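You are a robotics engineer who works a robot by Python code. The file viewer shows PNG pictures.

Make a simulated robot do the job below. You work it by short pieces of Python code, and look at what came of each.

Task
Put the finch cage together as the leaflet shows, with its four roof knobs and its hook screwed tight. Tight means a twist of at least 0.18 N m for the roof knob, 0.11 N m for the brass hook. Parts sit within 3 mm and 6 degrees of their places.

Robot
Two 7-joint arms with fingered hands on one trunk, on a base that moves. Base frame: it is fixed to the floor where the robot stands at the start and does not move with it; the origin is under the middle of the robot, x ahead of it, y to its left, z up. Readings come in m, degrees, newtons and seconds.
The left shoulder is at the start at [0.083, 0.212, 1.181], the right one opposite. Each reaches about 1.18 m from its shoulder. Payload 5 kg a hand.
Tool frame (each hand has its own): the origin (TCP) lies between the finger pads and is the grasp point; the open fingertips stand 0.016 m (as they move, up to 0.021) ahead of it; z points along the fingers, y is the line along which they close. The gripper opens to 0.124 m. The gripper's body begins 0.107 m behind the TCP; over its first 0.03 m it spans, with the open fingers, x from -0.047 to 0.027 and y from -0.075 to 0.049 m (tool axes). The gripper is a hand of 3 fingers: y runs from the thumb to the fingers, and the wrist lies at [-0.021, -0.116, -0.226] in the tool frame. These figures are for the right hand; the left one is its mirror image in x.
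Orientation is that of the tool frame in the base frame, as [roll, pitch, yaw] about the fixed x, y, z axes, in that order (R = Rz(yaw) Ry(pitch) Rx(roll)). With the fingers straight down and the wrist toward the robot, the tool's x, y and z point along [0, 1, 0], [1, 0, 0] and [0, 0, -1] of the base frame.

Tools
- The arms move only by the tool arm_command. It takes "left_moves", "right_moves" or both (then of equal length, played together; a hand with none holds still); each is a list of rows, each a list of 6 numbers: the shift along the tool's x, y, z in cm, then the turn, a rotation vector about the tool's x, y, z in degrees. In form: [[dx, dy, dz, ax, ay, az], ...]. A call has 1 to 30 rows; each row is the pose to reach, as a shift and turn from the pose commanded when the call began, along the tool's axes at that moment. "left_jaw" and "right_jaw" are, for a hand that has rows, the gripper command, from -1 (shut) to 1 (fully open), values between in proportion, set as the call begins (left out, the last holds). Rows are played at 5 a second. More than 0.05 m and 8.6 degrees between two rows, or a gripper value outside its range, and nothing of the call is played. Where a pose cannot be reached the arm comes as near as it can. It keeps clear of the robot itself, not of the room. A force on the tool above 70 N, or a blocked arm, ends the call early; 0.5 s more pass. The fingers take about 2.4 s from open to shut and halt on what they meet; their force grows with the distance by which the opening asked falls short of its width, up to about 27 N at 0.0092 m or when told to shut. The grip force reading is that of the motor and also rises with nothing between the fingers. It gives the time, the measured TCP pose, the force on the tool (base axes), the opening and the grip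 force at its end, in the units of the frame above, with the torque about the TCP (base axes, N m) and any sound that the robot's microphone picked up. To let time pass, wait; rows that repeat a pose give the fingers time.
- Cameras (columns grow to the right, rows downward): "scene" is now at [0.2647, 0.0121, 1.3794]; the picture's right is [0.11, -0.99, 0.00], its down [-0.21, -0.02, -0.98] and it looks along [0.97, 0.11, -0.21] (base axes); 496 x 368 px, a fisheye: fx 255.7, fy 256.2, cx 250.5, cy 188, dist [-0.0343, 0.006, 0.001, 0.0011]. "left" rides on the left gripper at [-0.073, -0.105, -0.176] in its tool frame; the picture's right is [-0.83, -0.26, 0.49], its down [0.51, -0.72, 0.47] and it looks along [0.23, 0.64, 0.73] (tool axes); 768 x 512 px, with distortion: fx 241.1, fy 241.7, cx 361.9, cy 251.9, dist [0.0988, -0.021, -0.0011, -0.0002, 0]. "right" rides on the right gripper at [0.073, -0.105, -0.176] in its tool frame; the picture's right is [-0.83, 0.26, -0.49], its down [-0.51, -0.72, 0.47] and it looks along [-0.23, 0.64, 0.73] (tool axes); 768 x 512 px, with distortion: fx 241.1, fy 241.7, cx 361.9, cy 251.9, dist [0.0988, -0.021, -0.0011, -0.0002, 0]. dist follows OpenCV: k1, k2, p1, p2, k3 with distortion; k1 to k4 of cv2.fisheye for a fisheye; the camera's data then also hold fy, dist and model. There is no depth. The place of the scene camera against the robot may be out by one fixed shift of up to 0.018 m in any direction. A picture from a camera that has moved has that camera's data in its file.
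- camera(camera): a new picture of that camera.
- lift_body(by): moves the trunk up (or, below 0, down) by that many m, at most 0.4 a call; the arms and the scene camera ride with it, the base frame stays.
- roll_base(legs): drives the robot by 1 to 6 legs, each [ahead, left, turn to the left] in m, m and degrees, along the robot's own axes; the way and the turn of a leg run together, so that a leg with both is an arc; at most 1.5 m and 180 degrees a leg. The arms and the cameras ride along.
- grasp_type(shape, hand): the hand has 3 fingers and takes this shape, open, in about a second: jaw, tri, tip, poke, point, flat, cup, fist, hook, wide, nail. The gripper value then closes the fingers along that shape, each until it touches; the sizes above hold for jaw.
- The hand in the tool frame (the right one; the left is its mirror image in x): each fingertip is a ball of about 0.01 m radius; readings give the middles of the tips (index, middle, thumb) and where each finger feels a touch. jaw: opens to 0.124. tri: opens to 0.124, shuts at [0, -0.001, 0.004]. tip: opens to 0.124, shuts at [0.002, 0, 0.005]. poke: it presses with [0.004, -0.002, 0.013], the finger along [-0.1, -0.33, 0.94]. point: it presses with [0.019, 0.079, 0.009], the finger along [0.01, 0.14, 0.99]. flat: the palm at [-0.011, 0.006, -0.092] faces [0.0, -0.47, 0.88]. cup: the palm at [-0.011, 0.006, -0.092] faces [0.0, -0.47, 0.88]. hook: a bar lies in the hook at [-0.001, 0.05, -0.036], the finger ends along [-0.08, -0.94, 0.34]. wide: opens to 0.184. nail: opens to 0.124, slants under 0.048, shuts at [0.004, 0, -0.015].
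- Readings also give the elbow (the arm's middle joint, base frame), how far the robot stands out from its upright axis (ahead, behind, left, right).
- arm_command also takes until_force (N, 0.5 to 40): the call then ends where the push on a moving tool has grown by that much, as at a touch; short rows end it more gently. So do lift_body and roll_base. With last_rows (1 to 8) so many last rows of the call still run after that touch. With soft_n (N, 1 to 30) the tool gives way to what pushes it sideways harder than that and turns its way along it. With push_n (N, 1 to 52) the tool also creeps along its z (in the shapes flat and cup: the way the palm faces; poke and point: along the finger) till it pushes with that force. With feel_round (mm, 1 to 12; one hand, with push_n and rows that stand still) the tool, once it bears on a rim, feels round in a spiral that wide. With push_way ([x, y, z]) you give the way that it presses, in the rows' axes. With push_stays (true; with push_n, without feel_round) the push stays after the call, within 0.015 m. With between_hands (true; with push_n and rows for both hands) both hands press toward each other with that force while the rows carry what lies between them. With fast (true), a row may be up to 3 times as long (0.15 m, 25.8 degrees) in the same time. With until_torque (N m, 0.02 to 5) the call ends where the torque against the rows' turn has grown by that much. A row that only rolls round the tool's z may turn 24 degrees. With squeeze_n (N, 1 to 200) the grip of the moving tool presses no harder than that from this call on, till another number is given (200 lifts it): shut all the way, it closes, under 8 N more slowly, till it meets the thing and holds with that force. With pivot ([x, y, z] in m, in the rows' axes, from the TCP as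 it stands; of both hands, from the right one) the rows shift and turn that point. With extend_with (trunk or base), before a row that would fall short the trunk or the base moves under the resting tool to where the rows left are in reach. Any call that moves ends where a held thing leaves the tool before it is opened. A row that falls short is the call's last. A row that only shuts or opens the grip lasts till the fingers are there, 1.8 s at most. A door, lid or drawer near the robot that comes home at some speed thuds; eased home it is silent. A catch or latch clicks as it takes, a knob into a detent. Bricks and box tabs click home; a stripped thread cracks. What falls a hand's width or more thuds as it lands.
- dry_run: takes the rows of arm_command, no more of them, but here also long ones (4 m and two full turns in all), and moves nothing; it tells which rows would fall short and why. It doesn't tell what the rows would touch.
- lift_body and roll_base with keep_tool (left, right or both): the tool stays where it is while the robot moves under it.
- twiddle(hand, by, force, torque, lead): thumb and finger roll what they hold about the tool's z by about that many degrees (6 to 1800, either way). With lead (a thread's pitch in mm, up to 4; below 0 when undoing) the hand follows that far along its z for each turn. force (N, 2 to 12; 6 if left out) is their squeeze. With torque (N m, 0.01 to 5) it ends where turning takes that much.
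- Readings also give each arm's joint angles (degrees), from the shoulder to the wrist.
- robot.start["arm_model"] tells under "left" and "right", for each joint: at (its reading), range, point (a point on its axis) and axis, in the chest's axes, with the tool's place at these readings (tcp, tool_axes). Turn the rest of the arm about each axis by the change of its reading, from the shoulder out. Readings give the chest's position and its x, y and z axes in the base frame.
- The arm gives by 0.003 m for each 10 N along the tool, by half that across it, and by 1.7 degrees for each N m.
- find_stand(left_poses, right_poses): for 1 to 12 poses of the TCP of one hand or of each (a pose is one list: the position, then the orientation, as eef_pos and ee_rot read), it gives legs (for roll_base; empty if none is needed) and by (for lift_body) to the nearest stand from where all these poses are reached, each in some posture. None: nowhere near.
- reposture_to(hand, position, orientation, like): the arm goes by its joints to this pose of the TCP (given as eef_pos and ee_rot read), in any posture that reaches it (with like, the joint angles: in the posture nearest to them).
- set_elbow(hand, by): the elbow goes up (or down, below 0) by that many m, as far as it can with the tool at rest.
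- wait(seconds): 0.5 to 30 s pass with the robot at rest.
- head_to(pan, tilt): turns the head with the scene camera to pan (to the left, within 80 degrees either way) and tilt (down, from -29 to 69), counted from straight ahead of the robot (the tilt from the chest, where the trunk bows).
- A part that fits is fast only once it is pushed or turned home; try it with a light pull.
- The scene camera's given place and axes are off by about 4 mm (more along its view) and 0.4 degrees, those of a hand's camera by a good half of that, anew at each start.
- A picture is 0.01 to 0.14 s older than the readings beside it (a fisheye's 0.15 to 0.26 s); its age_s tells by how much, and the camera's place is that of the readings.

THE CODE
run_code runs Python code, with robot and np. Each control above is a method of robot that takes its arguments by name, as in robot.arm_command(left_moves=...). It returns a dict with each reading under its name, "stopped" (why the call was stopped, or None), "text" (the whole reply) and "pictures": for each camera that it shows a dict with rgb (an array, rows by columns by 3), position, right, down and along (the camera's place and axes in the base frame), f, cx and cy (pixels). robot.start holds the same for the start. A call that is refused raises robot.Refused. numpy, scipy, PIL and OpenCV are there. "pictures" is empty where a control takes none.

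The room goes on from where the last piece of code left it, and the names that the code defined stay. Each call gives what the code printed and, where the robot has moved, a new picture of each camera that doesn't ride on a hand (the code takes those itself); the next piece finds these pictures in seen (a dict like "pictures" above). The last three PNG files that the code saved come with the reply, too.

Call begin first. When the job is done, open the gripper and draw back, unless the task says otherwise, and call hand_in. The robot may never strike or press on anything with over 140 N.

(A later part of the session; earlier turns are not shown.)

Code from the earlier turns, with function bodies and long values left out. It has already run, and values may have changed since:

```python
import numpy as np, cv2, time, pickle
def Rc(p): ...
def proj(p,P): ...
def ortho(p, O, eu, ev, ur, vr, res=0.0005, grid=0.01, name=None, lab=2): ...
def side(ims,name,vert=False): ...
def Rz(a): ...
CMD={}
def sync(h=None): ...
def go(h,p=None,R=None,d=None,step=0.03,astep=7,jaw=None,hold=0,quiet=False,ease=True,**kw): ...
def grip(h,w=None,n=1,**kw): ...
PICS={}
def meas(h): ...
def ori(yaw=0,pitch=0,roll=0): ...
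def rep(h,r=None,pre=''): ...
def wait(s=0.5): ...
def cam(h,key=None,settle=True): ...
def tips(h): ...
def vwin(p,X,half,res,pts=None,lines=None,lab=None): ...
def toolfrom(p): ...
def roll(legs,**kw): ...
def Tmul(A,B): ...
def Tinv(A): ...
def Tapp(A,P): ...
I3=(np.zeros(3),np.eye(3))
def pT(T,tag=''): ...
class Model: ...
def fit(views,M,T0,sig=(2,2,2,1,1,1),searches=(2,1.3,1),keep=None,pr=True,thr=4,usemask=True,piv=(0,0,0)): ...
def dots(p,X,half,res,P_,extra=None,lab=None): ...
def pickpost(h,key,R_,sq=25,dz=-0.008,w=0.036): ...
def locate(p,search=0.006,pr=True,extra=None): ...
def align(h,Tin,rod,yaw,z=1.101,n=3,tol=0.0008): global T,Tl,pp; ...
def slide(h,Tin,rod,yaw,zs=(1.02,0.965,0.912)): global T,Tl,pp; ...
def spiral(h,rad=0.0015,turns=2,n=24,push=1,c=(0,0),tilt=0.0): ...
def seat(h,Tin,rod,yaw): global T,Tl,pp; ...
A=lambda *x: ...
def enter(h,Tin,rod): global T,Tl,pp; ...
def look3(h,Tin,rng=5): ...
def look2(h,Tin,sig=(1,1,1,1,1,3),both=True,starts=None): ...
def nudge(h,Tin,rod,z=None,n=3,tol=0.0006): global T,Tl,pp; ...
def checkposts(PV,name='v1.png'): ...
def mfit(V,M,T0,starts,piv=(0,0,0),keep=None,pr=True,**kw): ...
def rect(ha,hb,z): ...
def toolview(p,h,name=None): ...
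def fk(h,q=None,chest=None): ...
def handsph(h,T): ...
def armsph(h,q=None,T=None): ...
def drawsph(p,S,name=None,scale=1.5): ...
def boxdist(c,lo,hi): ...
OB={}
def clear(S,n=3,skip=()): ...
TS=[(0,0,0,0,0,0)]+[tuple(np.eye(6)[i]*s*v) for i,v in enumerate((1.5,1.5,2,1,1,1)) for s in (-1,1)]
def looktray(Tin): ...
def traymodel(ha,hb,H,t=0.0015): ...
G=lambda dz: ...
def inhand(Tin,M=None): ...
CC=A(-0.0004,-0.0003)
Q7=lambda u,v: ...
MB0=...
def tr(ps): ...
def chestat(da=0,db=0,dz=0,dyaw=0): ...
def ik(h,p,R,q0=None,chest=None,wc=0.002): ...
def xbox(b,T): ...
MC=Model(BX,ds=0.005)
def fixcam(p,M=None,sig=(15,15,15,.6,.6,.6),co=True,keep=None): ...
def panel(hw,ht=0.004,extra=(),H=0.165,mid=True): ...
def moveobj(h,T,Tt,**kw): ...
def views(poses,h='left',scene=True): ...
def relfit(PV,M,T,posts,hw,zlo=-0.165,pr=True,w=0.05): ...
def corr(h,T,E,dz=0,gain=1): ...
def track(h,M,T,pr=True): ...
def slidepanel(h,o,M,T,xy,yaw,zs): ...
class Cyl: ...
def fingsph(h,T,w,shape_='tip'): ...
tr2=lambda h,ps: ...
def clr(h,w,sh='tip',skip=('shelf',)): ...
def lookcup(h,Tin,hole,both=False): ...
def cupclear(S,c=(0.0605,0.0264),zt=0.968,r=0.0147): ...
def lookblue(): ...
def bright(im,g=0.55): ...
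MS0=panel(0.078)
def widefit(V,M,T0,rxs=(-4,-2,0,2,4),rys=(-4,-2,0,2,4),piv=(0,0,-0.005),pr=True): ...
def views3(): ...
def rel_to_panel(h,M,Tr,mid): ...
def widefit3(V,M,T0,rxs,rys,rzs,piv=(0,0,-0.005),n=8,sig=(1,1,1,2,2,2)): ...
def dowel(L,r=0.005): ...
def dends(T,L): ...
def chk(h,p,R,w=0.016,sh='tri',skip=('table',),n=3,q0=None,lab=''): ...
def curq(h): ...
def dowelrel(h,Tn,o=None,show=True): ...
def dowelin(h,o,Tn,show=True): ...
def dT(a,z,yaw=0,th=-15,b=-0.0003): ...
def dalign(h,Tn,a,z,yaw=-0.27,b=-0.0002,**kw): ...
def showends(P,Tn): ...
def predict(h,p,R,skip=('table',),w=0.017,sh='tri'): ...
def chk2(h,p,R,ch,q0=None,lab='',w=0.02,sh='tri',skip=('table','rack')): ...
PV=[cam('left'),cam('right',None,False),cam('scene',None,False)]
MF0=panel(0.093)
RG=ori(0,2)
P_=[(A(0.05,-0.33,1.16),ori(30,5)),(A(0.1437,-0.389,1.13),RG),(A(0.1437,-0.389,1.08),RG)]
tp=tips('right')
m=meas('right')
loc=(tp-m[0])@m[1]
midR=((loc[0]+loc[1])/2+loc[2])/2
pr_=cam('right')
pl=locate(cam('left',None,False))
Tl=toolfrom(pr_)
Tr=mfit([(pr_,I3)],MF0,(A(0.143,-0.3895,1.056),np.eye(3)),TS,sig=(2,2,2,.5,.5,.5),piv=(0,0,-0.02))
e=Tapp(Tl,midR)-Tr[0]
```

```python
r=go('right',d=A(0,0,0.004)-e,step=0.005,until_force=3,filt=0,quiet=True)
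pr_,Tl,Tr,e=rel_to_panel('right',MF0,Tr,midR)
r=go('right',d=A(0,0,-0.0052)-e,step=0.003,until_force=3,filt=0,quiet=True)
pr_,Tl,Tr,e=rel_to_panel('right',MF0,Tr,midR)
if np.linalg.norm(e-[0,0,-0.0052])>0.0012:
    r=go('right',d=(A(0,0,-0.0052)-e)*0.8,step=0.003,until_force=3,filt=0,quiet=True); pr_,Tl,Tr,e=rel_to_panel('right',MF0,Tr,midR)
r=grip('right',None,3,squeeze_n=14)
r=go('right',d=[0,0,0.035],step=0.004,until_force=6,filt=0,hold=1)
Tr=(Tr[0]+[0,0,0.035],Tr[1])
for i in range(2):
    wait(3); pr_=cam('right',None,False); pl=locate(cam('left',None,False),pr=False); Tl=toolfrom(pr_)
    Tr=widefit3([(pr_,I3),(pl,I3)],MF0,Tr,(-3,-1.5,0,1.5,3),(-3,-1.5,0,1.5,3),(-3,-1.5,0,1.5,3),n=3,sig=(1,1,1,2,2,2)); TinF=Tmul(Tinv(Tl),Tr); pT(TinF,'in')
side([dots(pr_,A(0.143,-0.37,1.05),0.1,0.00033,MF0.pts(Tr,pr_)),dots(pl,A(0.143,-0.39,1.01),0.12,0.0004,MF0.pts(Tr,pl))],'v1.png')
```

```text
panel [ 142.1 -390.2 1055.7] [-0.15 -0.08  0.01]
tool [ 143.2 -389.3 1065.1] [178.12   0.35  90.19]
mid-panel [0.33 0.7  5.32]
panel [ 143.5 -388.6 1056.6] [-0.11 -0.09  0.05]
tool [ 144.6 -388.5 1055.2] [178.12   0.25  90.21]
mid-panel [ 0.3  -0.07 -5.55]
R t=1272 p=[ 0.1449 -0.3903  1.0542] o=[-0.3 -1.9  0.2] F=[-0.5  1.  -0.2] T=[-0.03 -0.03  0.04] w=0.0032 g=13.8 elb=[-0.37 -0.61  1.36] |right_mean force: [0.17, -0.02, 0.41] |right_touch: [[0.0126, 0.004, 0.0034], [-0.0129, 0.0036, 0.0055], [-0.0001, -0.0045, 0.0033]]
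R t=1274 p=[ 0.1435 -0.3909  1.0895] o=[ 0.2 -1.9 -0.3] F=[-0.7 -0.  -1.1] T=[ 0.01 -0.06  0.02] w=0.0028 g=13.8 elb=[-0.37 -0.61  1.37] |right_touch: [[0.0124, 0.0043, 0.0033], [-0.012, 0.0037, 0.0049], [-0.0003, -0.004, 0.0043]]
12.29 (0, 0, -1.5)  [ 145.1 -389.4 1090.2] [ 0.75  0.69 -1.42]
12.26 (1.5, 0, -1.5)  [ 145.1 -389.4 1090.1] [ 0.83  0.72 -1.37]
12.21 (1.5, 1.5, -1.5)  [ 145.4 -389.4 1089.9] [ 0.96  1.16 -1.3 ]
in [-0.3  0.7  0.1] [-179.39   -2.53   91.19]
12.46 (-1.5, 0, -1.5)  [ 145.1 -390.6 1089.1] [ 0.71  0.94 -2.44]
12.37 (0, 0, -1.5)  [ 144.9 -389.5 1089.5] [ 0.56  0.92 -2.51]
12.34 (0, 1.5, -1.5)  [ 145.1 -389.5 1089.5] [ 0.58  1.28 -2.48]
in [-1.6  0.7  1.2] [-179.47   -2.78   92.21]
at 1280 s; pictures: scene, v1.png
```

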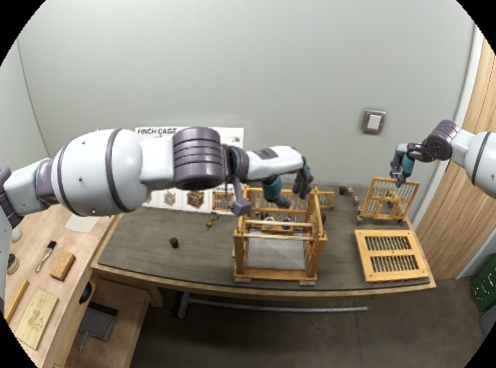

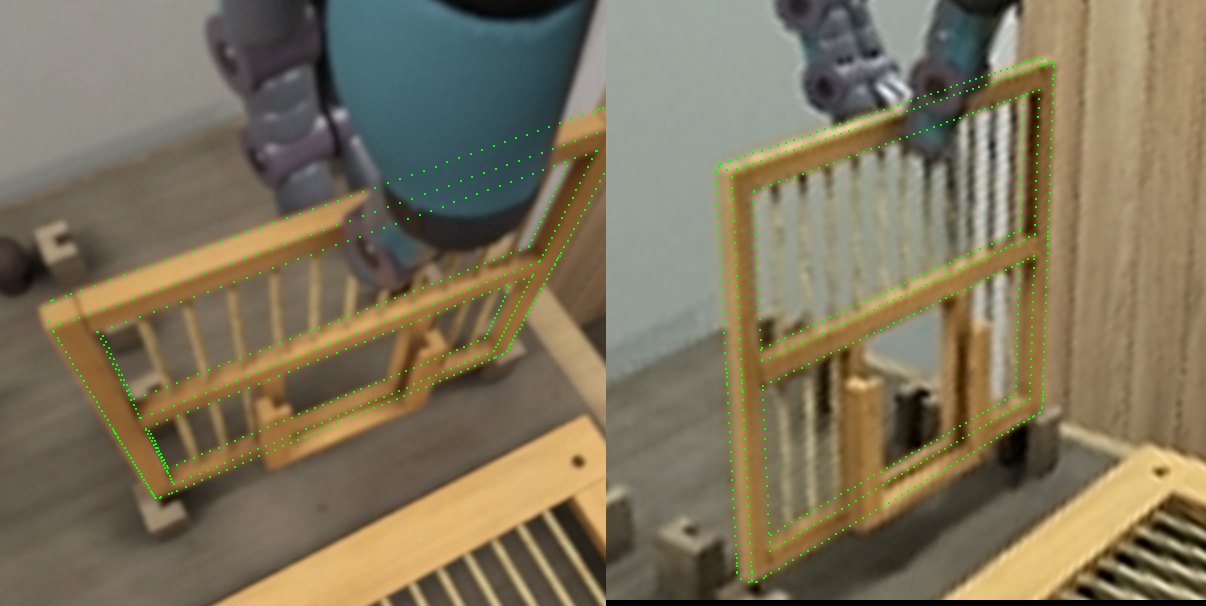

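```python
import cv2
pa=pr_; r=wait(4); pb=cam('right',None,False); rep('right',r)
def imshift(pa,pb,X,half=14):
    u=proj(pa,np.atleast_2d(X))[0]; x,y=int(round(u[0])),int(round(u[1]))
    A_=cv2.cvtColor(pa['rgb'],cv2.COLOR_RGB2GRAY).astype(np.float32)[y-half:y+half,x-half:x+half]; B_=cv2.cvtColor(pb['rgb'],cv2.COLOR_RGB2GRAY).astype(np.float32)[y-half:y+half,x-half:x+half]
    W=np.eye(2,3,dtype=np.float32)
    try: _,W=cv2.findTransformECC(A_,B_,W,cv2.MOTION_TRANSLATION,(3,50,1e-5),None,1)
    except Exception as e: return None
    return np.round(W[:,2],2)
for X in ((0,0.088,-0.003),(0,0.05,-0.005),(0,0.088,-0.08),(0,0.04,-0.12)): print(X,imshift(pa,pb,Tapp(Tr,X)))
for p in (pa,pb):
    T_=mfit([(p,toolfrom(p))],MF0,TinF,TS[:7],sig=(.5,.5,1,2,2,2),piv=(0,0,-0.005)); pT(T_,'in')
side([vwin(p,Tapp(Tr,(0,0.02,0)),0.05,0.00017)[0] for p in (pa,pb)],'v1.png')
```

```text
R t=1284 p=[ 0.1435 -0.3909  1.089 ] o=[ 0.2 -1.9 -0.3] F=[ 0.7 -0.2 -0.3] T=[-0.02  0.01  0.  ] w=0.0024 g=14.0 elb=[-0.37 -0.61  1.37] |right_mean force: [0.13, -0.09, -0.69] |right_touch: [[0.013, 0.0038, 0.0048], [-0.0126, 0.0016, 0.0048], [0.0004, -0.0049, 0.0041]]
(0, 0.088, -0.003) [ 0.92 -0.51]
(0, 0.05, -0.005) [ 0.33 -0.34]
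(0, 0.088, -0.08) [ 3.61 -1.13]
(0, 0.04, -0.12) [ 4.24 -3.42]
score 5.20 fit n [(513, 572)] med px 0.14 d [-0.06  0.04  0.09] [-0.02 -0.01  0.  ]
in [-0.  -0.5 -1.3] [-179.63   -2.48   92.26]
score 4.43 fit n [(420, 576)] med px 0.21 d [-0.19  0.11  0.3 ] [-0.07 -0.09 -0.05]
in [-0.5 -0.2 -0.2] [179.89  -2.96  93.48]
at 1284 s; pictures: scene, v1.png
```

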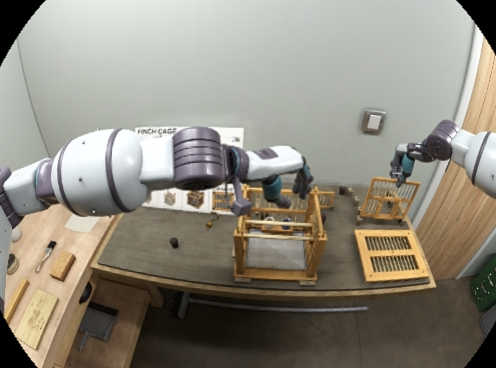

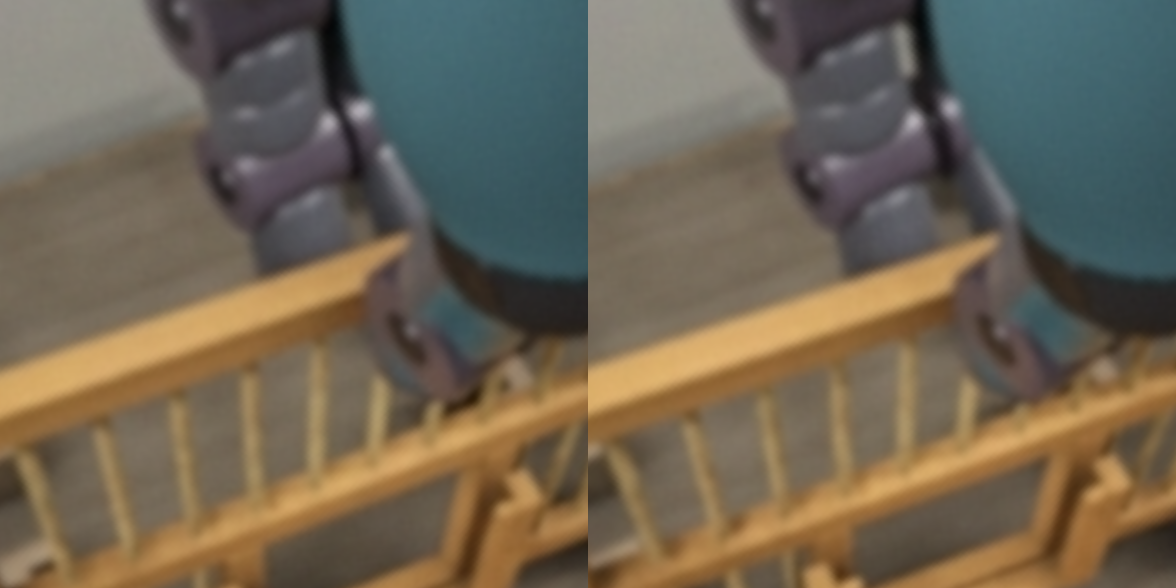

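```python
go('left',A(-0.02,0.19,1.14),ori(-95,18),quiet=True)
pl=locate(cam('left'),pr=False); pr_=cam('right',None,False); Tl=toolfrom(pr_)
Tr=widefit3([(pr_,I3)],MF0,Tr,(-3,-1.5,0,1.5,3),(-3,-1.5,0,1.5,3),(-3,-1.5,0,1.5,3),n=4,sig=(.5,.5,.7,2,2,2)); TinF=Tmul(Tinv(Tl),Tr); pT(TinF,'in')
P_=[Tmul((A(0.144,-0.389,1.12),np.eye(3)),Tinv(TinF)),Tmul((A(0.14,-0.385,1.28),np.eye(3)),Tinv(TinF)),Tmul((A(-0.085+CC[0],CC[1]-0.0004,1.285),np.eye(3)),Tinv(TinF))]
tr2('right',P_)
go('right',*P_[0],step=0.008,astep=1.5,quiet=True); go('right',*P_[1],step=0.02,quiet=True); go('right',*P_[2],step=0.022)
PV=views3(); V=[(p,I3) for p in PV]; Tl=toolfrom(PV[1])
T=widefit3(V,MF0,Tmul(Tl,TinF),(-3,-1.5,0,1.5,3),(-3,-1.5,0,1.5,3),(-3,-1.5,0,1.5,3),n=5,sig=(2,2,2,2,2,2)); pT(Tmul(Tinv(Tl),T),'in')
side([dots(p,A(-0.085,0,1.17),0.135,0.00054,np.vstack([MF0.pts(T,p),MC.pts(I3,p)])) for p in PV],'v1.png')
```

```text
4.9 (1.5, -1.5, 0)  [ 143.9 -388.9 1091. ] [ 0.53 -1.35 -3.18]
4.9 (0, -1.5, -1.5)  [ 143.8 -389.  1091.3] [ 0.53 -1.35 -3.19]
4.87 (0, -1.5, 0)  [ 144.  -389.7 1090.9] [ 0.79 -1.26 -3.04]
in [ 0.1 -0.5 -0.8] [-179.67   -0.48   92.95]
every row is in reach
R t=1297 p=[-0.0849 -0.0013  1.2838] o=[-0.2 -0.5  3.1] F=[ 0.1  0.1 -1.3] T=[0.02 0.04 0.01] w=0.0021 g=13.6 elb=[-0.26 -0.47  1.51] |right_touch: [[0.0133, 0.0044, 0.0051], [-0.0105, 0.0027, 0.0041], [0.0006, -0.0049, 0.0041]]
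20.62 (0, 0, 1.5)  [ -83.7   -0.8 1286.5] [0.21 0.28 0.54]
20.52 (1.5, 0, 1.5)  [ -83.7   -1.2 1286.2] [0.71 0.26 0.63]
20.36 (1.5, 0, 0)  [ -83.4   -0.9 1285.9] [0.4  0.32 0.4 ]
in [ 0.6 -1.7 -3.7] [-179.61   -0.38   92.38]
at 1297 s; pictures: scene, v1.png
```

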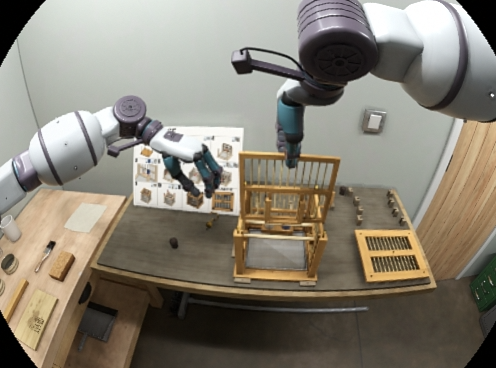

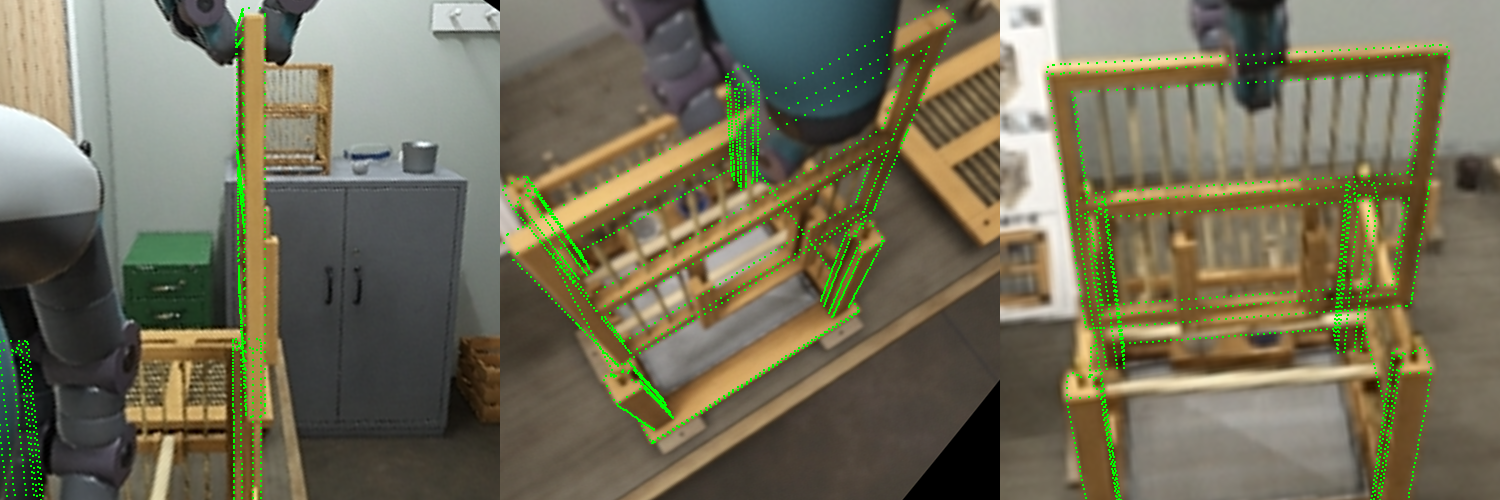

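```python
print([n for n in dir(MC) if not n.startswith('__')]); 
for n in dir(MC):
    v=getattr(MC,n)
    if not n.startswith('__') and not callable(v): print(n,np.shape(v))
print(np.round(np.array(MC.boxes)*1000,1).reshape(-1,6) if hasattr(MC,'boxes') else '')
print(np.round(np.array(MC.B)*1000,1).reshape(-1,6) if hasattr(MC,'B') else '')
```

```text
['B', 'D', 'E', 'P', 'ds', 'pts', 'visible']
B (21, 2, 3)
D (1532, 3)
E (252, 2, 3)
P (1532, 3)
ds ()

[[ -95.4   93.7  902.   -79.4  109.7 1070.5]
 [ -95.4   89.7  902.   -89.7   93.7 1070.5]
 [ -81.1   89.7  902.   -75.4   95.4 1070.5]
 [ -79.4  104.   902.   -75.4  109.7 1070.5]
 [ -81.1   93.7  902.   -79.4   99.7 1070.5]
 [ -95.4 -110.3  902.   -79.4  -94.3 1070.5]
 [ -79.4 -110.3  902.   -75.4 -104.6 1070.5]
 [ -81.1  -96.   902.   -75.4  -90.3 1070.5]
 [ -95.4  -94.3  902.   -89.7  -90.3 1070.5]
 [ -85.4  -96.   902.   -79.4  -94.3 1070.5]
 [  78.6   93.7  902.    94.6  109.7 1070.5]
 [  74.6  104.   902.    78.6  109.7 1070.5]
 [  74.6   89.7  902.    80.3   95.4 1070.5]
 [  88.9   89.7  902.    94.6   93.7 1070.5]
 [  78.6   93.7  902.    84.6   95.4 1070.5]
 [  78.6 -110.3  902.    94.6  -94.3 1070.5]
 [  88.9  -94.3  902.    94.6  -90.3 1070.5]
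 [  74.6  -96.   902.    80.3  -90.3 1070.5]
 [  74.6 -110.3  902.    78.6 -104.6 1070.5]
 [  78.6 -100.3  902.    80.3  -94.3 1070.5]
 [-103.4 -118.3  892.   102.6  117.7  904. ]]
at 1297 s; pictures: none, as the robot has not moved
```

```python
def wboxes(M,p,yaw):
    out=[]
    for lo,hi in M.B:
        c=np.array([Rz(yaw)@lo+p,Rz(yaw)@hi+p]); out.append((c.min(0),c.max(0)))
    return out
MC_posts=MC
MC=Model([tuple(b) for b in MC_posts.B]+wboxes(MS0,A(0,0.0996,1.0693),-90)+wboxes(MS0,A(-0.0005,-0.1001,1.0693),90)+wboxes(MB0,A(0.0846,-0.0008,1.0688),180),ds=0.004)
print(len(MC.P))
Tt=(A(-0.0854,-0.0007,1.264),np.eye(3)); moveobj('right',T,Tt,step=0.006,astep=1,hold=1,quiet=True)
PV=views3(); T=widefit3([(p,I3) for p in PV],MF0,Tt,(-1,0,1),(-1,0,1),(-1,0,1),n=4,sig=(2,2,2,2,2,2))
side([dots(p,A(-0.085,0,1.13),0.145,0.00058,np.vstack([MF0.pts(T,p),MC.pts(I3,p)])) for p in PV],'v1.png')
```

```text
3931
21.29 (0, 0, 0)  [ -86.1   -1.  1262.9] [-0.22 -0.11  0.02]
21.28 (-1, 0, 0)  [ -86.1   -1.  1262.9] [-0.26 -0.12  0.02]
21.26 (0, 1, 0)  [ -86.1   -1.  1262.9] [-0.2   0.01 -0.03]
at 1300 s; pictures: scene, v1.png
```

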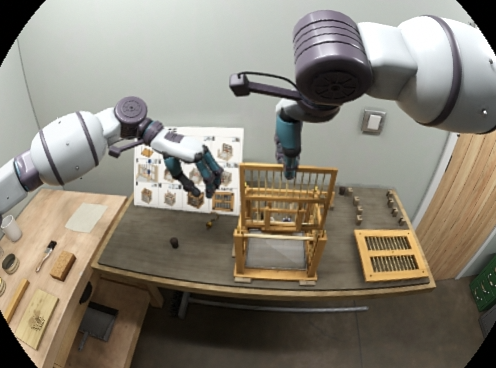

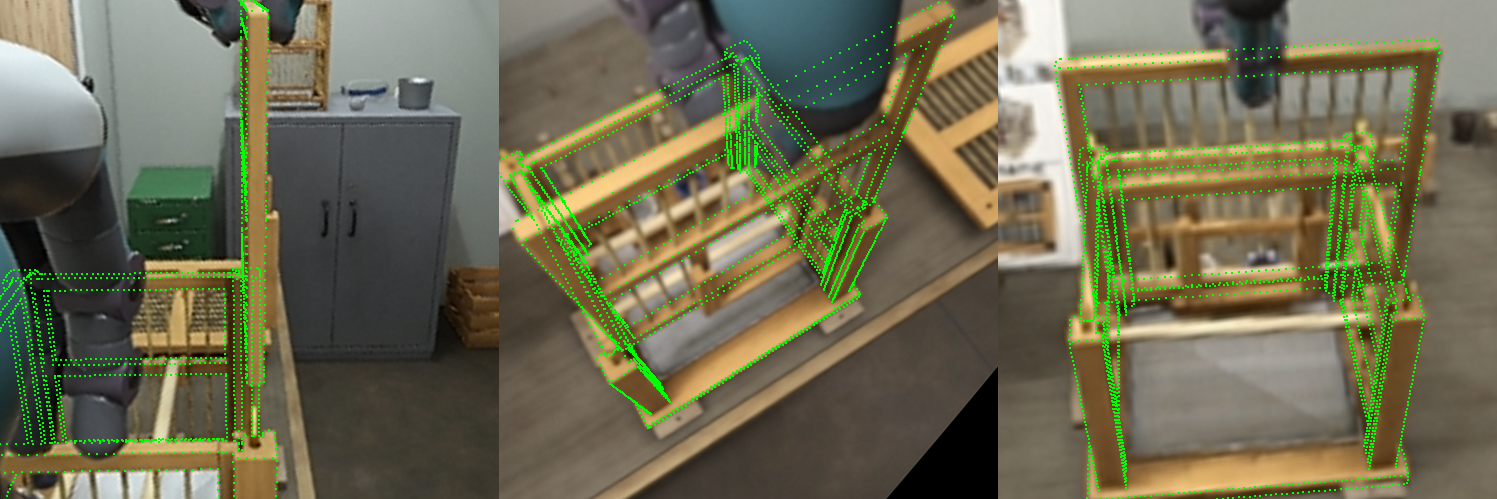

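```python
Tt=(A(-0.0854,-0.0007,1.2395),np.eye(3)); moveobj('right',T,Tt,step=0.004,until_force=2,hold=1)
PV=views3(); T=widefit3([(p,I3) for p in PV],MF0,Tt,(-1,0,1),(-1,0,1),(-1,0,1),n=2,sig=(2,2,2,2,2,2))
T,E=relfit(PV,MF0,T,['FL','FR'],0.093)
```

```text
R t=1302 p=[-0.0867 -0.0006  1.2383] o=[-0.2 -0.9  2.6] F=[ 1.   0.4 -0.6] T=[ 0.01 -0.01 -0.03] w=0.0021 g=13.9 elb=[-0.25 -0.47  1.49] |right_touch: [[0.0129, 0.0044, 0.0051], [-0.0109, 0.0028, 0.0039], [-0.001, -0.0041, 0.0047]]
20.69 (0, 0, 0)  [ -85.2   -0.2 1239.9] [ 0.03  0.02 -0.01]
20.69 (1, 0, 0)  [ -85.2   -0.2 1239.9] [0.03 0.01 0.01]
fit n [(988, 1023)] med px 0.19 d [-0.01  0.03  0.03] [ 0. -0. -0.]
fit n [(1213, 1646)] med px 0.25 d [-0.03  0.01  0.09] [ 0.02 -0.02  0.02]
fit n [(1798, 1954)] med px 0.36 d [ 1.15 -0.19 -0.72] [-0.02 -0.32 -0.03]
score 20.52 fit n [(541, 547), (475, 572), (610, 640)] med px 0.32 d [-0.07 -0.13  0.31] [-0.11 -0.06 -0.07]
panel [ -86.3    0.7 1241.9] [-0.54  0.08 -0.72]
FL post top [ -85.4   99.8 1070.4] corner [ -85.4   92.1 1076.1] across -0.17  gap to groove floor 1.70  above 5.7
FR post top [ -85.1 -100.2 1070.5] corner [ -87.7  -93.9 1077.8] across -2.36  gap to groove floor 0.26  above 7.4
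at 1302 s; pictures: scene, v1.png
```

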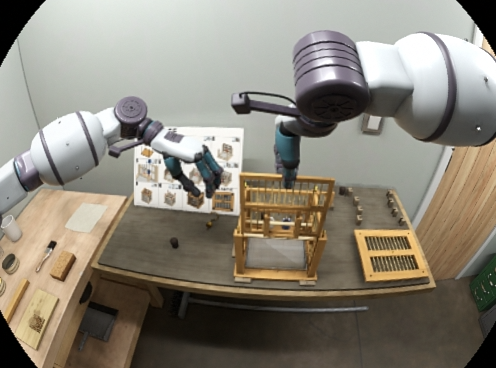

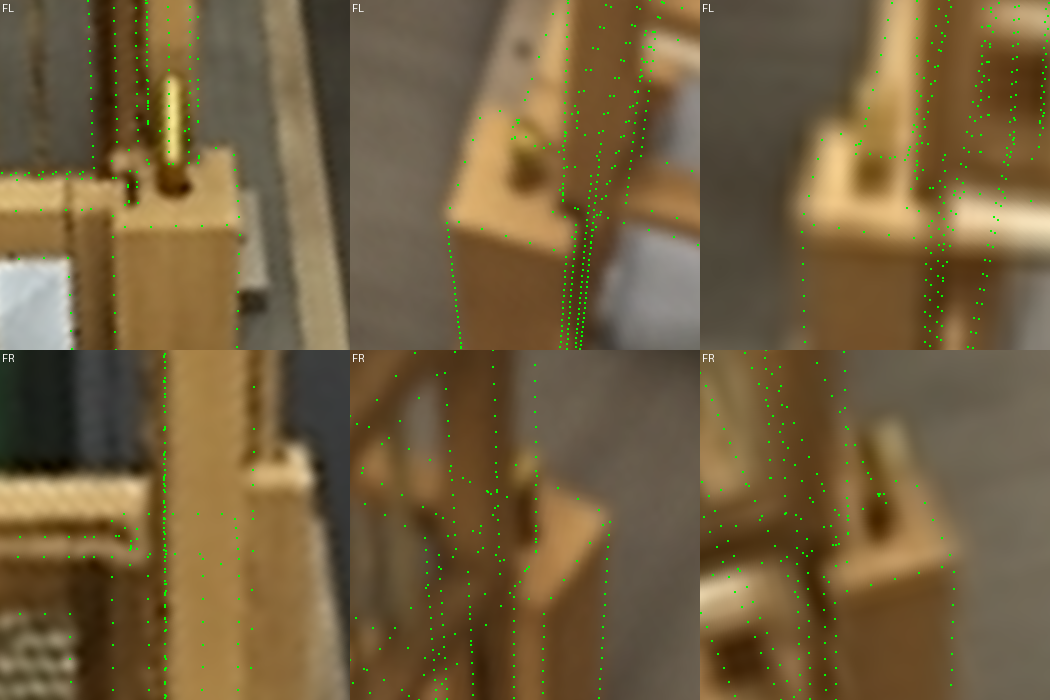

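```python
pA=PV[0]
T_=(A(-0.13,0.17,1.12),ori(-50,20)); tr2('left',[T_]); chk('left',*T_,w=0.02)
go('left',A(-0.13,0.2,1.14),ori(-70,20),quiet=True); go('left',*T_)
def views2():
    PV=[locate(cam('left'),pr=False),locate(cam('right',None,False),pr=False)]
    for p in PV:
        T_=fit([(p,I3)],MC,I3,sig=(1,1,1,.15,.15,.15),searches=(2,1.3,1,1),piv=(0,0,1.0),pr=False)
        Ti=Tinv(T_); R=Ti[1]@Rc(p); p['position']=Tapp(Ti,p['position']); p['right'],p['down'],p['along']=R.T
    return PV
PV=views2()+[pA]
T=widefit3([(p,I3) for p in PV],MF0,Tt,(-1,0,1),(-1,0,1),(-1,0,1),n=3,sig=(2,2,2,2,2,2))
T,E=relfit(PV,MF0,T,['FL','FR'],0.093)
side([dots(PV[0],A(-0.085,0,1.14),0.13,0.0003,MF0.pts(T,PV[0]))],'v2.png')
```

```text
every row is in reach
 left [ 59.  75. -54. 136.  69. -37.  13.] err 0.0002 marg 8 arm [(0.14, 6, 'rodFL'), (0.146, 7, 'rodFL')] fing [(0.052, 16, 'rodFL'), (0.052, 17, 'rodFL')]
L t=1306 p=[-0.1299  0.1697  1.1183] o=[  0.1 -20.  -49.9] F=[ 0.4  0.  -0.5] T=[ 0.01 -0.02  0.01] w=0.0186 g=0.1 elb=[-0.49  0.68  1.33]
22.21 (0, 0, 0)  [ -85.2   -0.5 1238.7] [ 0.15  0.09 -0.17]
22.2 (-1, 0, 0)  [ -85.2   -0.6 1238.7] [ 0.13  0.09 -0.18]
21.99 (1, 0, 0)  [ -85.2   -0.5 1238.8] [ 0.27  0.11 -0.17]
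fit n [(1493, 1549)] med px 0.23 d [-0.01  0.02  0.04] [0.01 0.03 0.  ]
fit n [(1225, 1608)] med px 0.22 d [-0.04 -0.04  0.03] [ 0.   -0.01  0.02]
fit n [(987, 1023)] med px 0.19 d [0.01 0.02 0.01] [0. 0. 0.]
score 22.16 fit n [(650, 660), (510, 558), (545, 547)] med px 0.26 d [ 0.04 -0.05 -0.01] [-0.   -0.01  0.01]
panel [ -85.2   -0.5 1238.6] [ 0.16  0.04 -0.14]
FL post top [ -85.4   99.7 1070.4] corner [ -85.1   93.  1073.8] across 0.18  gap to groove floor 0.74  above 3.4
FR post top [ -85.1 -100.1 1070.4] corner [ -85.5  -93.  1073.3] across -0.30  gap to groove floor 1.15  above 2.9
at 1306 s; pictures: scene, v1.png, v2.png
```

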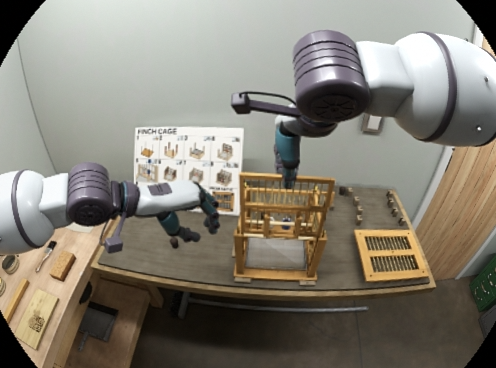

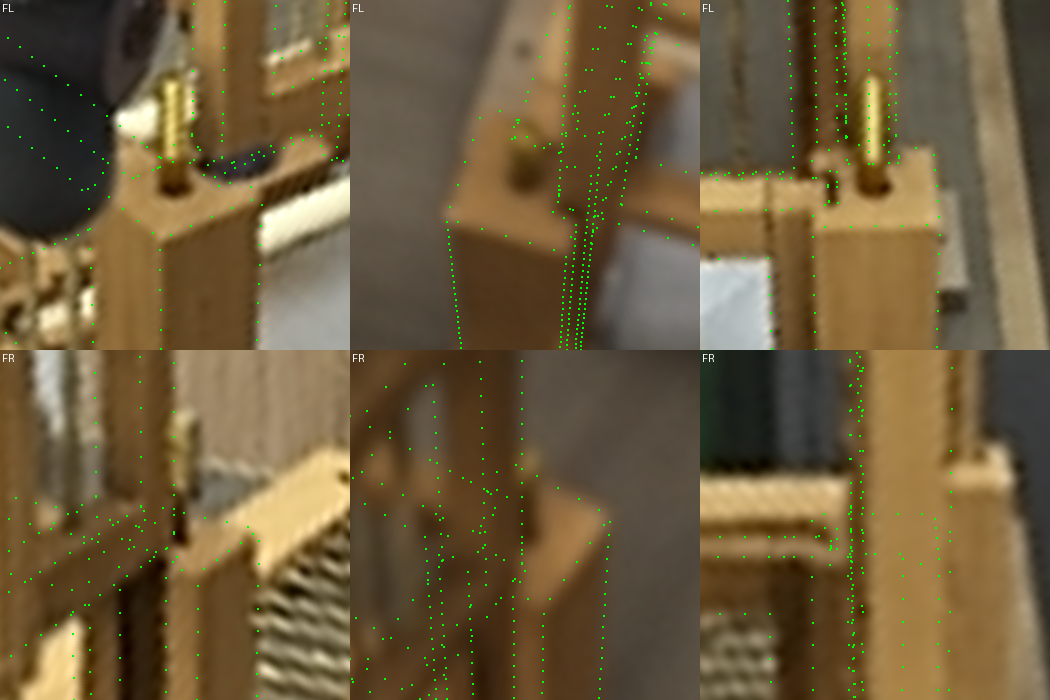

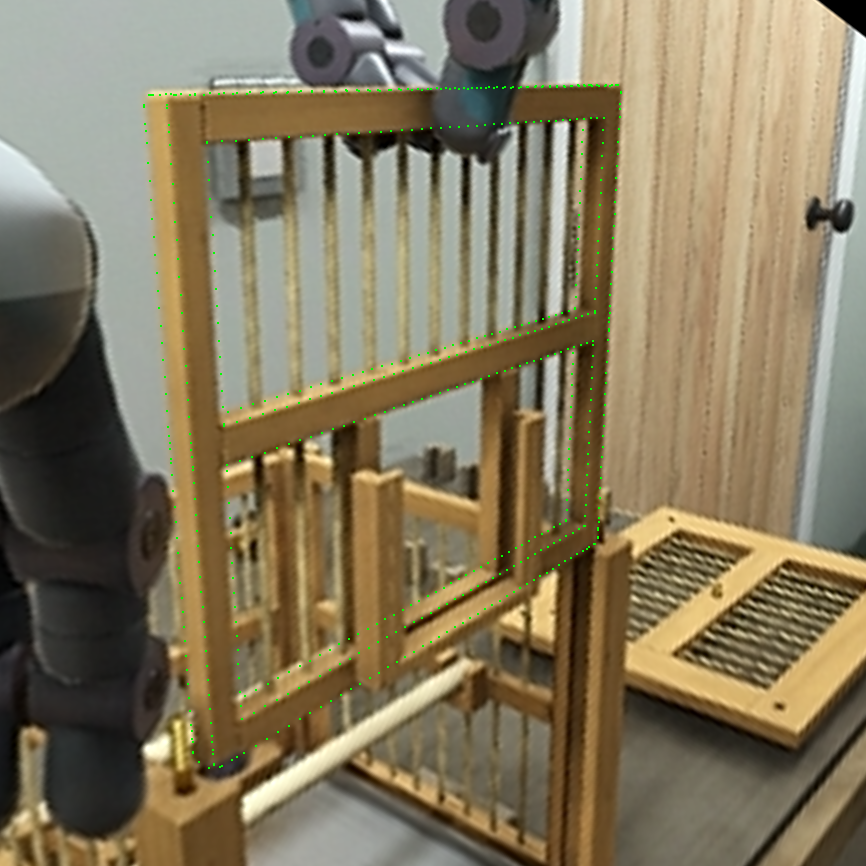

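```python
PICS['fp']=PV[0]; TFP=T
T=corr('right',T,E,gain=0.7)
p0=CMD['right'][0].copy()
r=go('right',d=[0,0,-0.012],step=0.0007,until_force=1.5,filt=0,ease=False)
T=(T[0]+CMD['right'][0]-p0,T[1])
PV=views2(); T=widefit3([(p,I3) for p in PV],MF0,T,(-1,0,1),(-1,0,1),(-1,0,1),n=3,sig=(2,2,2,2,2,2)); T,E=relfit(PV,MF0,T,['FL','FR'],0.093)
```

```text
corr [ 0.06 -0.21 -0.  ] 0.16
R t=1310 p=[-0.0867 -0.0024  1.2269] o=[-0.2 -0.9  2.6] F=[-0.1  0.  -0.7] T=[0.01 0.02 0.01] w=0.0024 g=14.2 elb=[-0.25 -0.47  1.49] |right_touch: [[0.0136, 0.0039, 0.0048], [-0.0117, 0.0031, 0.004], [0.0001, -0.0055, 0.0043]]
13.92 (0, 0, -1)  [ -84.2   -1.9 1226.9] [ 0.28  0.35 -0.2 ]
13.89 (0, 0, 0)  [ -84.    -1.8 1226.9] [ 0.33  0.37 -0.05]
13.83 (0, -1, 0)  [ -84.    -1.7 1226.8] [0.37 0.34 0.01]
fit n [(1483, 1547)] med px 0.25 d [ 0.   -0.04 -0.01] [-0.01  0.01 -0.02]
fit n [(1249, 1588)] med px 0.24 d [-0.   -0.01  0.03] [-0.01 -0.02  0.01]
score 13.89 fit n [(644, 660), (500, 565)] med px 0.25 d [ 0.03  0.03 -0.02] [ 0.   -0.    0.02]
panel [ -84.    -1.9 1226.9] [ 0.28  0.42 -0.13]
FL post top [ -85.3   99.6 1070.4] corner [ -84.9   91.9 1062.3] across 0.30  gap to groove floor 1.77  above -8.1
FR post top [ -85.2  -99.8 1070.3] corner [ -85.4  -94.1 1061.4] across 0.06  gap to groove floor -0.35  above -8.9
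at 1311 s; pictures: scene, v1.png
```

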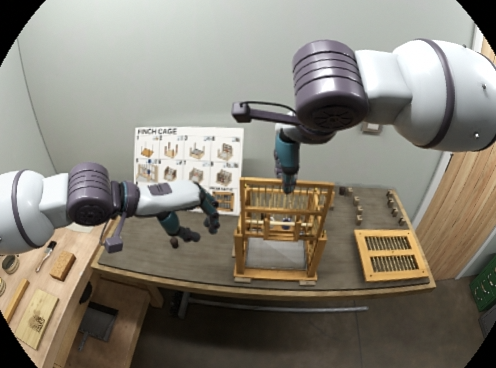

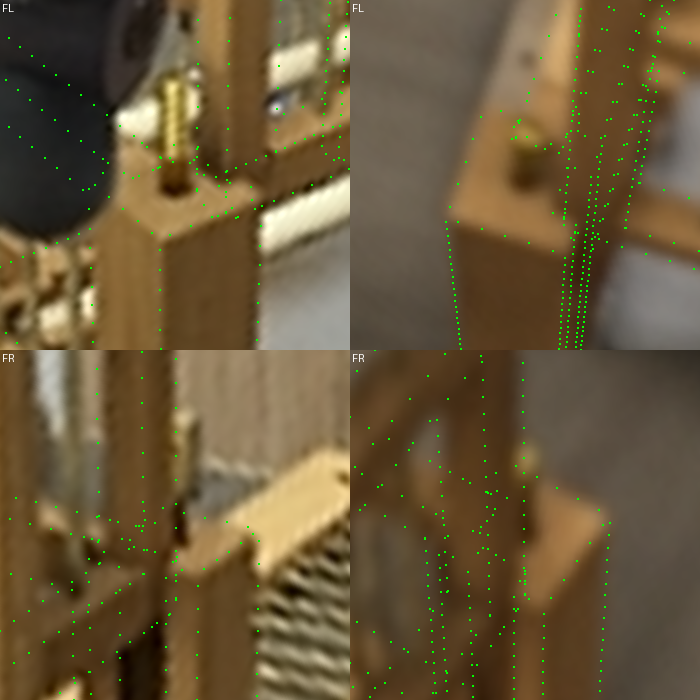

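```python
def slide2(h,M,T,xy,zs):
    for z in zs:
        p0=CMD[h][0].copy(); D=A(*(xy-T[0][:2]),z-T[0][2])
        r=go(h,d=D,step=0.004 if z>1.075 else 0.0015,until_force=5,ease=False,filt=0)
        T=(T[0]+(CMD[h][0]-p0),T[1]); PV=views2(); T=mfit([(p,I3) for p in PV],M,T,TS[:7],sig=(1,1,1.5,.5,.5,.5),piv=(0,0,-0.05),pr=False); pT(T,'panel')
        if r['stopped']: break
    return T,PV,r
T,PV,r=slide2('right',MF0,T,A(-0.0853,-0.0003),(1.18,1.13,1.08,1.062))
r=wait(1); rep('right',r)
side([dots(PV[0],A(-0.085,0,0.99),0.13,0.0003,MF0.pts(T,PV[0]))],'v2.png')
```

```text
R t=1314 p=[-0.0885  0.0001  1.1807] o=[-0.2 -0.9  2.6] F=[ 0.7  0.1 -0.7] T=[-0.03  0.   -0.01] w=0.0025 g=14.0 elb=[-0.24 -0.46  1.46] |right_touch: [[0.0127, 0.0038, 0.0059], [-0.0102, 0.0021, 0.0054], [0.0003, -0.0051, 0.0035]]
panel [ -86.9    0.4 1180.4] [ 0.04 -0.57  0.12]
R t=1317 p=[-0.0857 -0.0007  1.1297] o=[-0.2 -0.9  2.6] F=[-0.1 -0.5 -0.7] T=[ 0.01 -0.02  0.  ] w=0.0025 g=14.1 elb=[-0.23 -0.46  1.43] |right_touch: [[0.0132, 0.004, 0.0049], [-0.0111, 0.0032, 0.0039], [0.0004, -0.0043, 0.0045]]
panel [ -85.9    0.5 1130.2] [ 0.17 -0.12 -0.04]
R t=1321 p=[-0.0847 -0.0012  1.079 ] o=[-0.2 -0.9  2.6] F=[-0.5  0.3 -1.9] T=[-0.02 -0.01  0.02] w=0.0025 g=14.0 elb=[-0.22 -0.46  1.4 ] |right_touch: [[0.0125, 0.004, 0.0046], [-0.0107, 0.0024, 0.0041], [0.0004, -0.0052, 0.004]]
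panel [ -85.     0.  1079.6] [ 0.07  0.11 -0.09]
R t=1324 p=[-0.0842  0.0002  1.0682] o=[-0.2 -0.9  2.6] F=[ 0.3 -0.3  2. ] T=[-0.03 -0.02  0.02] w=0.0026 g=14.6 elb=[-0.22 -0.46  1.4 ] STOP:stopped in row 11 (right hand): the force on the tool changed by as much as was asked; the commanded pose now lies on the row's line, as far along as the tool got |right_touch: [[0.0128, 0.0046, 0.0044], [-0.0112, 0.0029, 0.0038], [0.0, -0.005, 0.0044]] |stopped in row 11 (right hand): the force on the tool changed by as much as was asked; the commanded pose now lies on the row's line, as far along as the tool got
panel [ -85.4    1.3 1069.3] [-0.37  0.03 -0.32]
R t=1326 p=[-0.0845  0.0003  1.0682] o=[-0.2 -0.9  2.6] F=[0.  0.1 2. ] T=[-0.02 -0.02 -0.01] w=0.0027 g=14.2 elb=[-0.22 -0.46  1.4 ] |right_mean force: [0.01, -0.36, 1.2] |right_touch: [[0.0129, 0.0038, 0.0041], [-0.0114, 0.003, 0.0041], [-0.0002, -0.0047, 0.0041]]
at 1326 s; pictures: scene, v2.png
```

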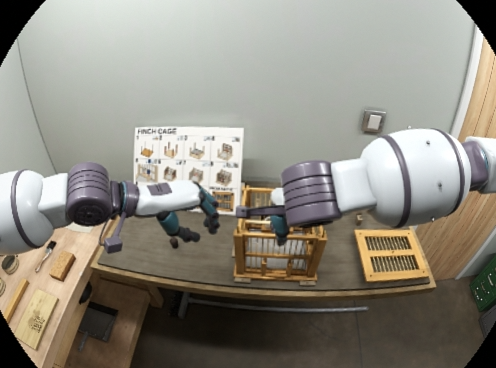

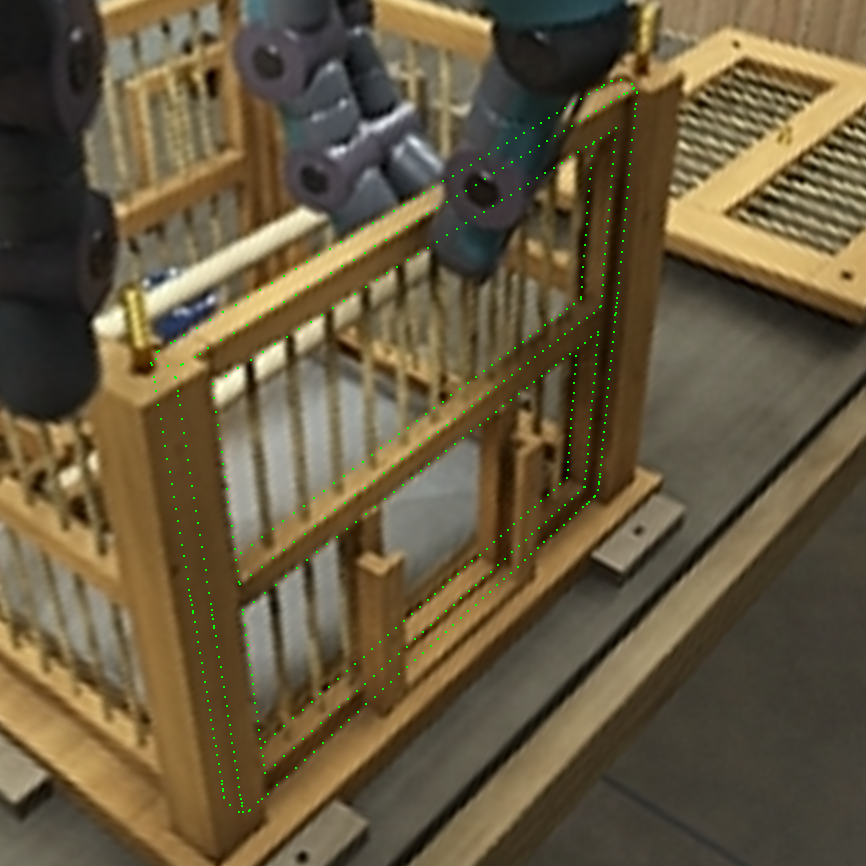

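```python
grip('right',0.024,2)
go('right',d=[0,0,0.04],step=0.008,until_force=4,quiet=True)
go('right',A(0.0,-0.2,1.15),ori(30,15),quiet=True)
OB['front']=((-0.0895,-0.094,0.9),(-0.081,0.094,1.0695)); OB['guides']=((-0.1,-0.04,0.9),(-0.089,0.04,0.965)); OB.pop('rack',None)
OB['blocks']=((0.13,-0.5,0.89),(0.32,-0.28,0.908))
for T_ in [(A(-0.17,0.06,1.0),ori(-45,30)),(A(-0.17,0.08,1.02),ori(-50,25)),(A(-0.16,0.1,1.0),ori(-60,25))]:
    chk('left',*T_,w=0.02); tr2('left',[T_])
```

```text
R t=1327 p=[-0.0844  0.0004  1.0679] o=[-0.2 -0.9  2.6] F=[-0.4  0.2 -0.3] T=[-0.02  0.02 -0.02] w=0.0241 g=0.1 elb=[-0.22 -0.46  1.4 ] |right_mean force: [-0.01, -0.09, 0.39]
 left [ 36.  60. -55. 139.  14. -35.  42.] err 0.0003 marg 5 arm [(0.061, 7, 'postFL'), (0.062, 7, 'rodFL')] fing [(0.035, 23, 'front'), (0.036, 24, 'front')]
every row is in reach
 left [ 39.  62. -51. 139.  35. -37.  26.] err 0.0003 marg 5 arm [(0.06, 7, 'rodFL'), (0.065, 7, 'postFL')] fing [(0.033, 23, 'front'), (0.033, 23, 'postFL')]
every row is in reach
 left [ 46.  66. -58. 132.  60. -26.   1.] err 0.0001 marg 12 arm [(0.044, 7, 'postFL'), (0.044, 7, 'rodFL')] fing [(0.021, 23, 'postFL'), (0.022, 24, 'postFL')]
every row is in reach
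at 1332 s; pictures: scene
```

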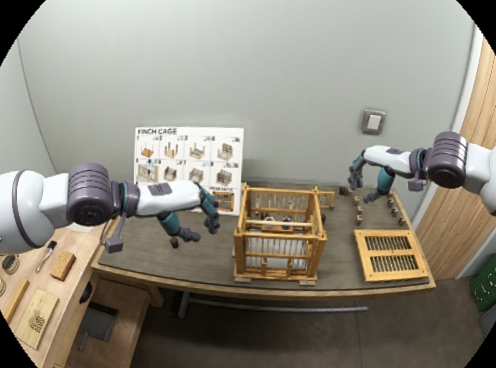

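```python
MC=Model([tuple(b) for b in MC.B]+wboxes(MF0,A(-0.0853,0.0003,1.0693),0),ds=0.004)
def camfix(h):
    p=locate(cam(h),pr=False)
    T_=fit([(p,I3)],MC,I3,sig=(1.5,1.5,1.5,.2,.2,.2),searches=(2,1.3,1,1),piv=(0,0,1.0),pr=False)
    Ti=Tinv(T_); R=Ti[1]@Rc(p); p['position']=Tapp(Ti,p['position']); p['right'],p['down'],p['along']=R.T
    return p
go('left',A(-0.19,0.12,1.08),ori(-55,20),quiet=True)
go('left',A(-0.175,0.06,0.96),ori(-50,20),step=0.02,until_force=4); print(clr('left',0.02,'tri',skip=())); g1=camfix('left')
T_=(A(-0.175,0.0,0.95),ori(-100,5)); chk('left',*T_,w=0.02); tr2('left',[T_])
side([vwin(g1,A(-0.095,0,0.94),0.06,0.00014)[0]],'v1.png')
ortho(g1,A(-0.0893,0,0.94),(0,-1,0),(0,0,-1),(-0.06,0.06),(-0.06,0.04),0.00013,grid=0.005,name='v2.png')
```

```text
L t=1339 p=[-0.176   0.0602  0.9613] o=[ -0.1 -19.7 -49.9] F=[-0.5 -0.   0.5] T=[ 0.02 -0.    0.04] w=0.0186 g=0.1 elb=[-0.42  0.63  1.21]
[(0.034, 49, 'guides'), (0.036, 46, 'front'), (0.036, 48, 'guides')]
 left [ 65.  43. -70. 118.  87. -60. -37.] err 0.0000 marg 26 arm [(0.021, 3, 'front'), (0.023, 1, 'rodFL')] fing [(0.053, 25, 'guides'), (0.054, 20, 'front')]
every row is in reach
at 1340 s; pictures: scene, v1.png, v2.png
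```

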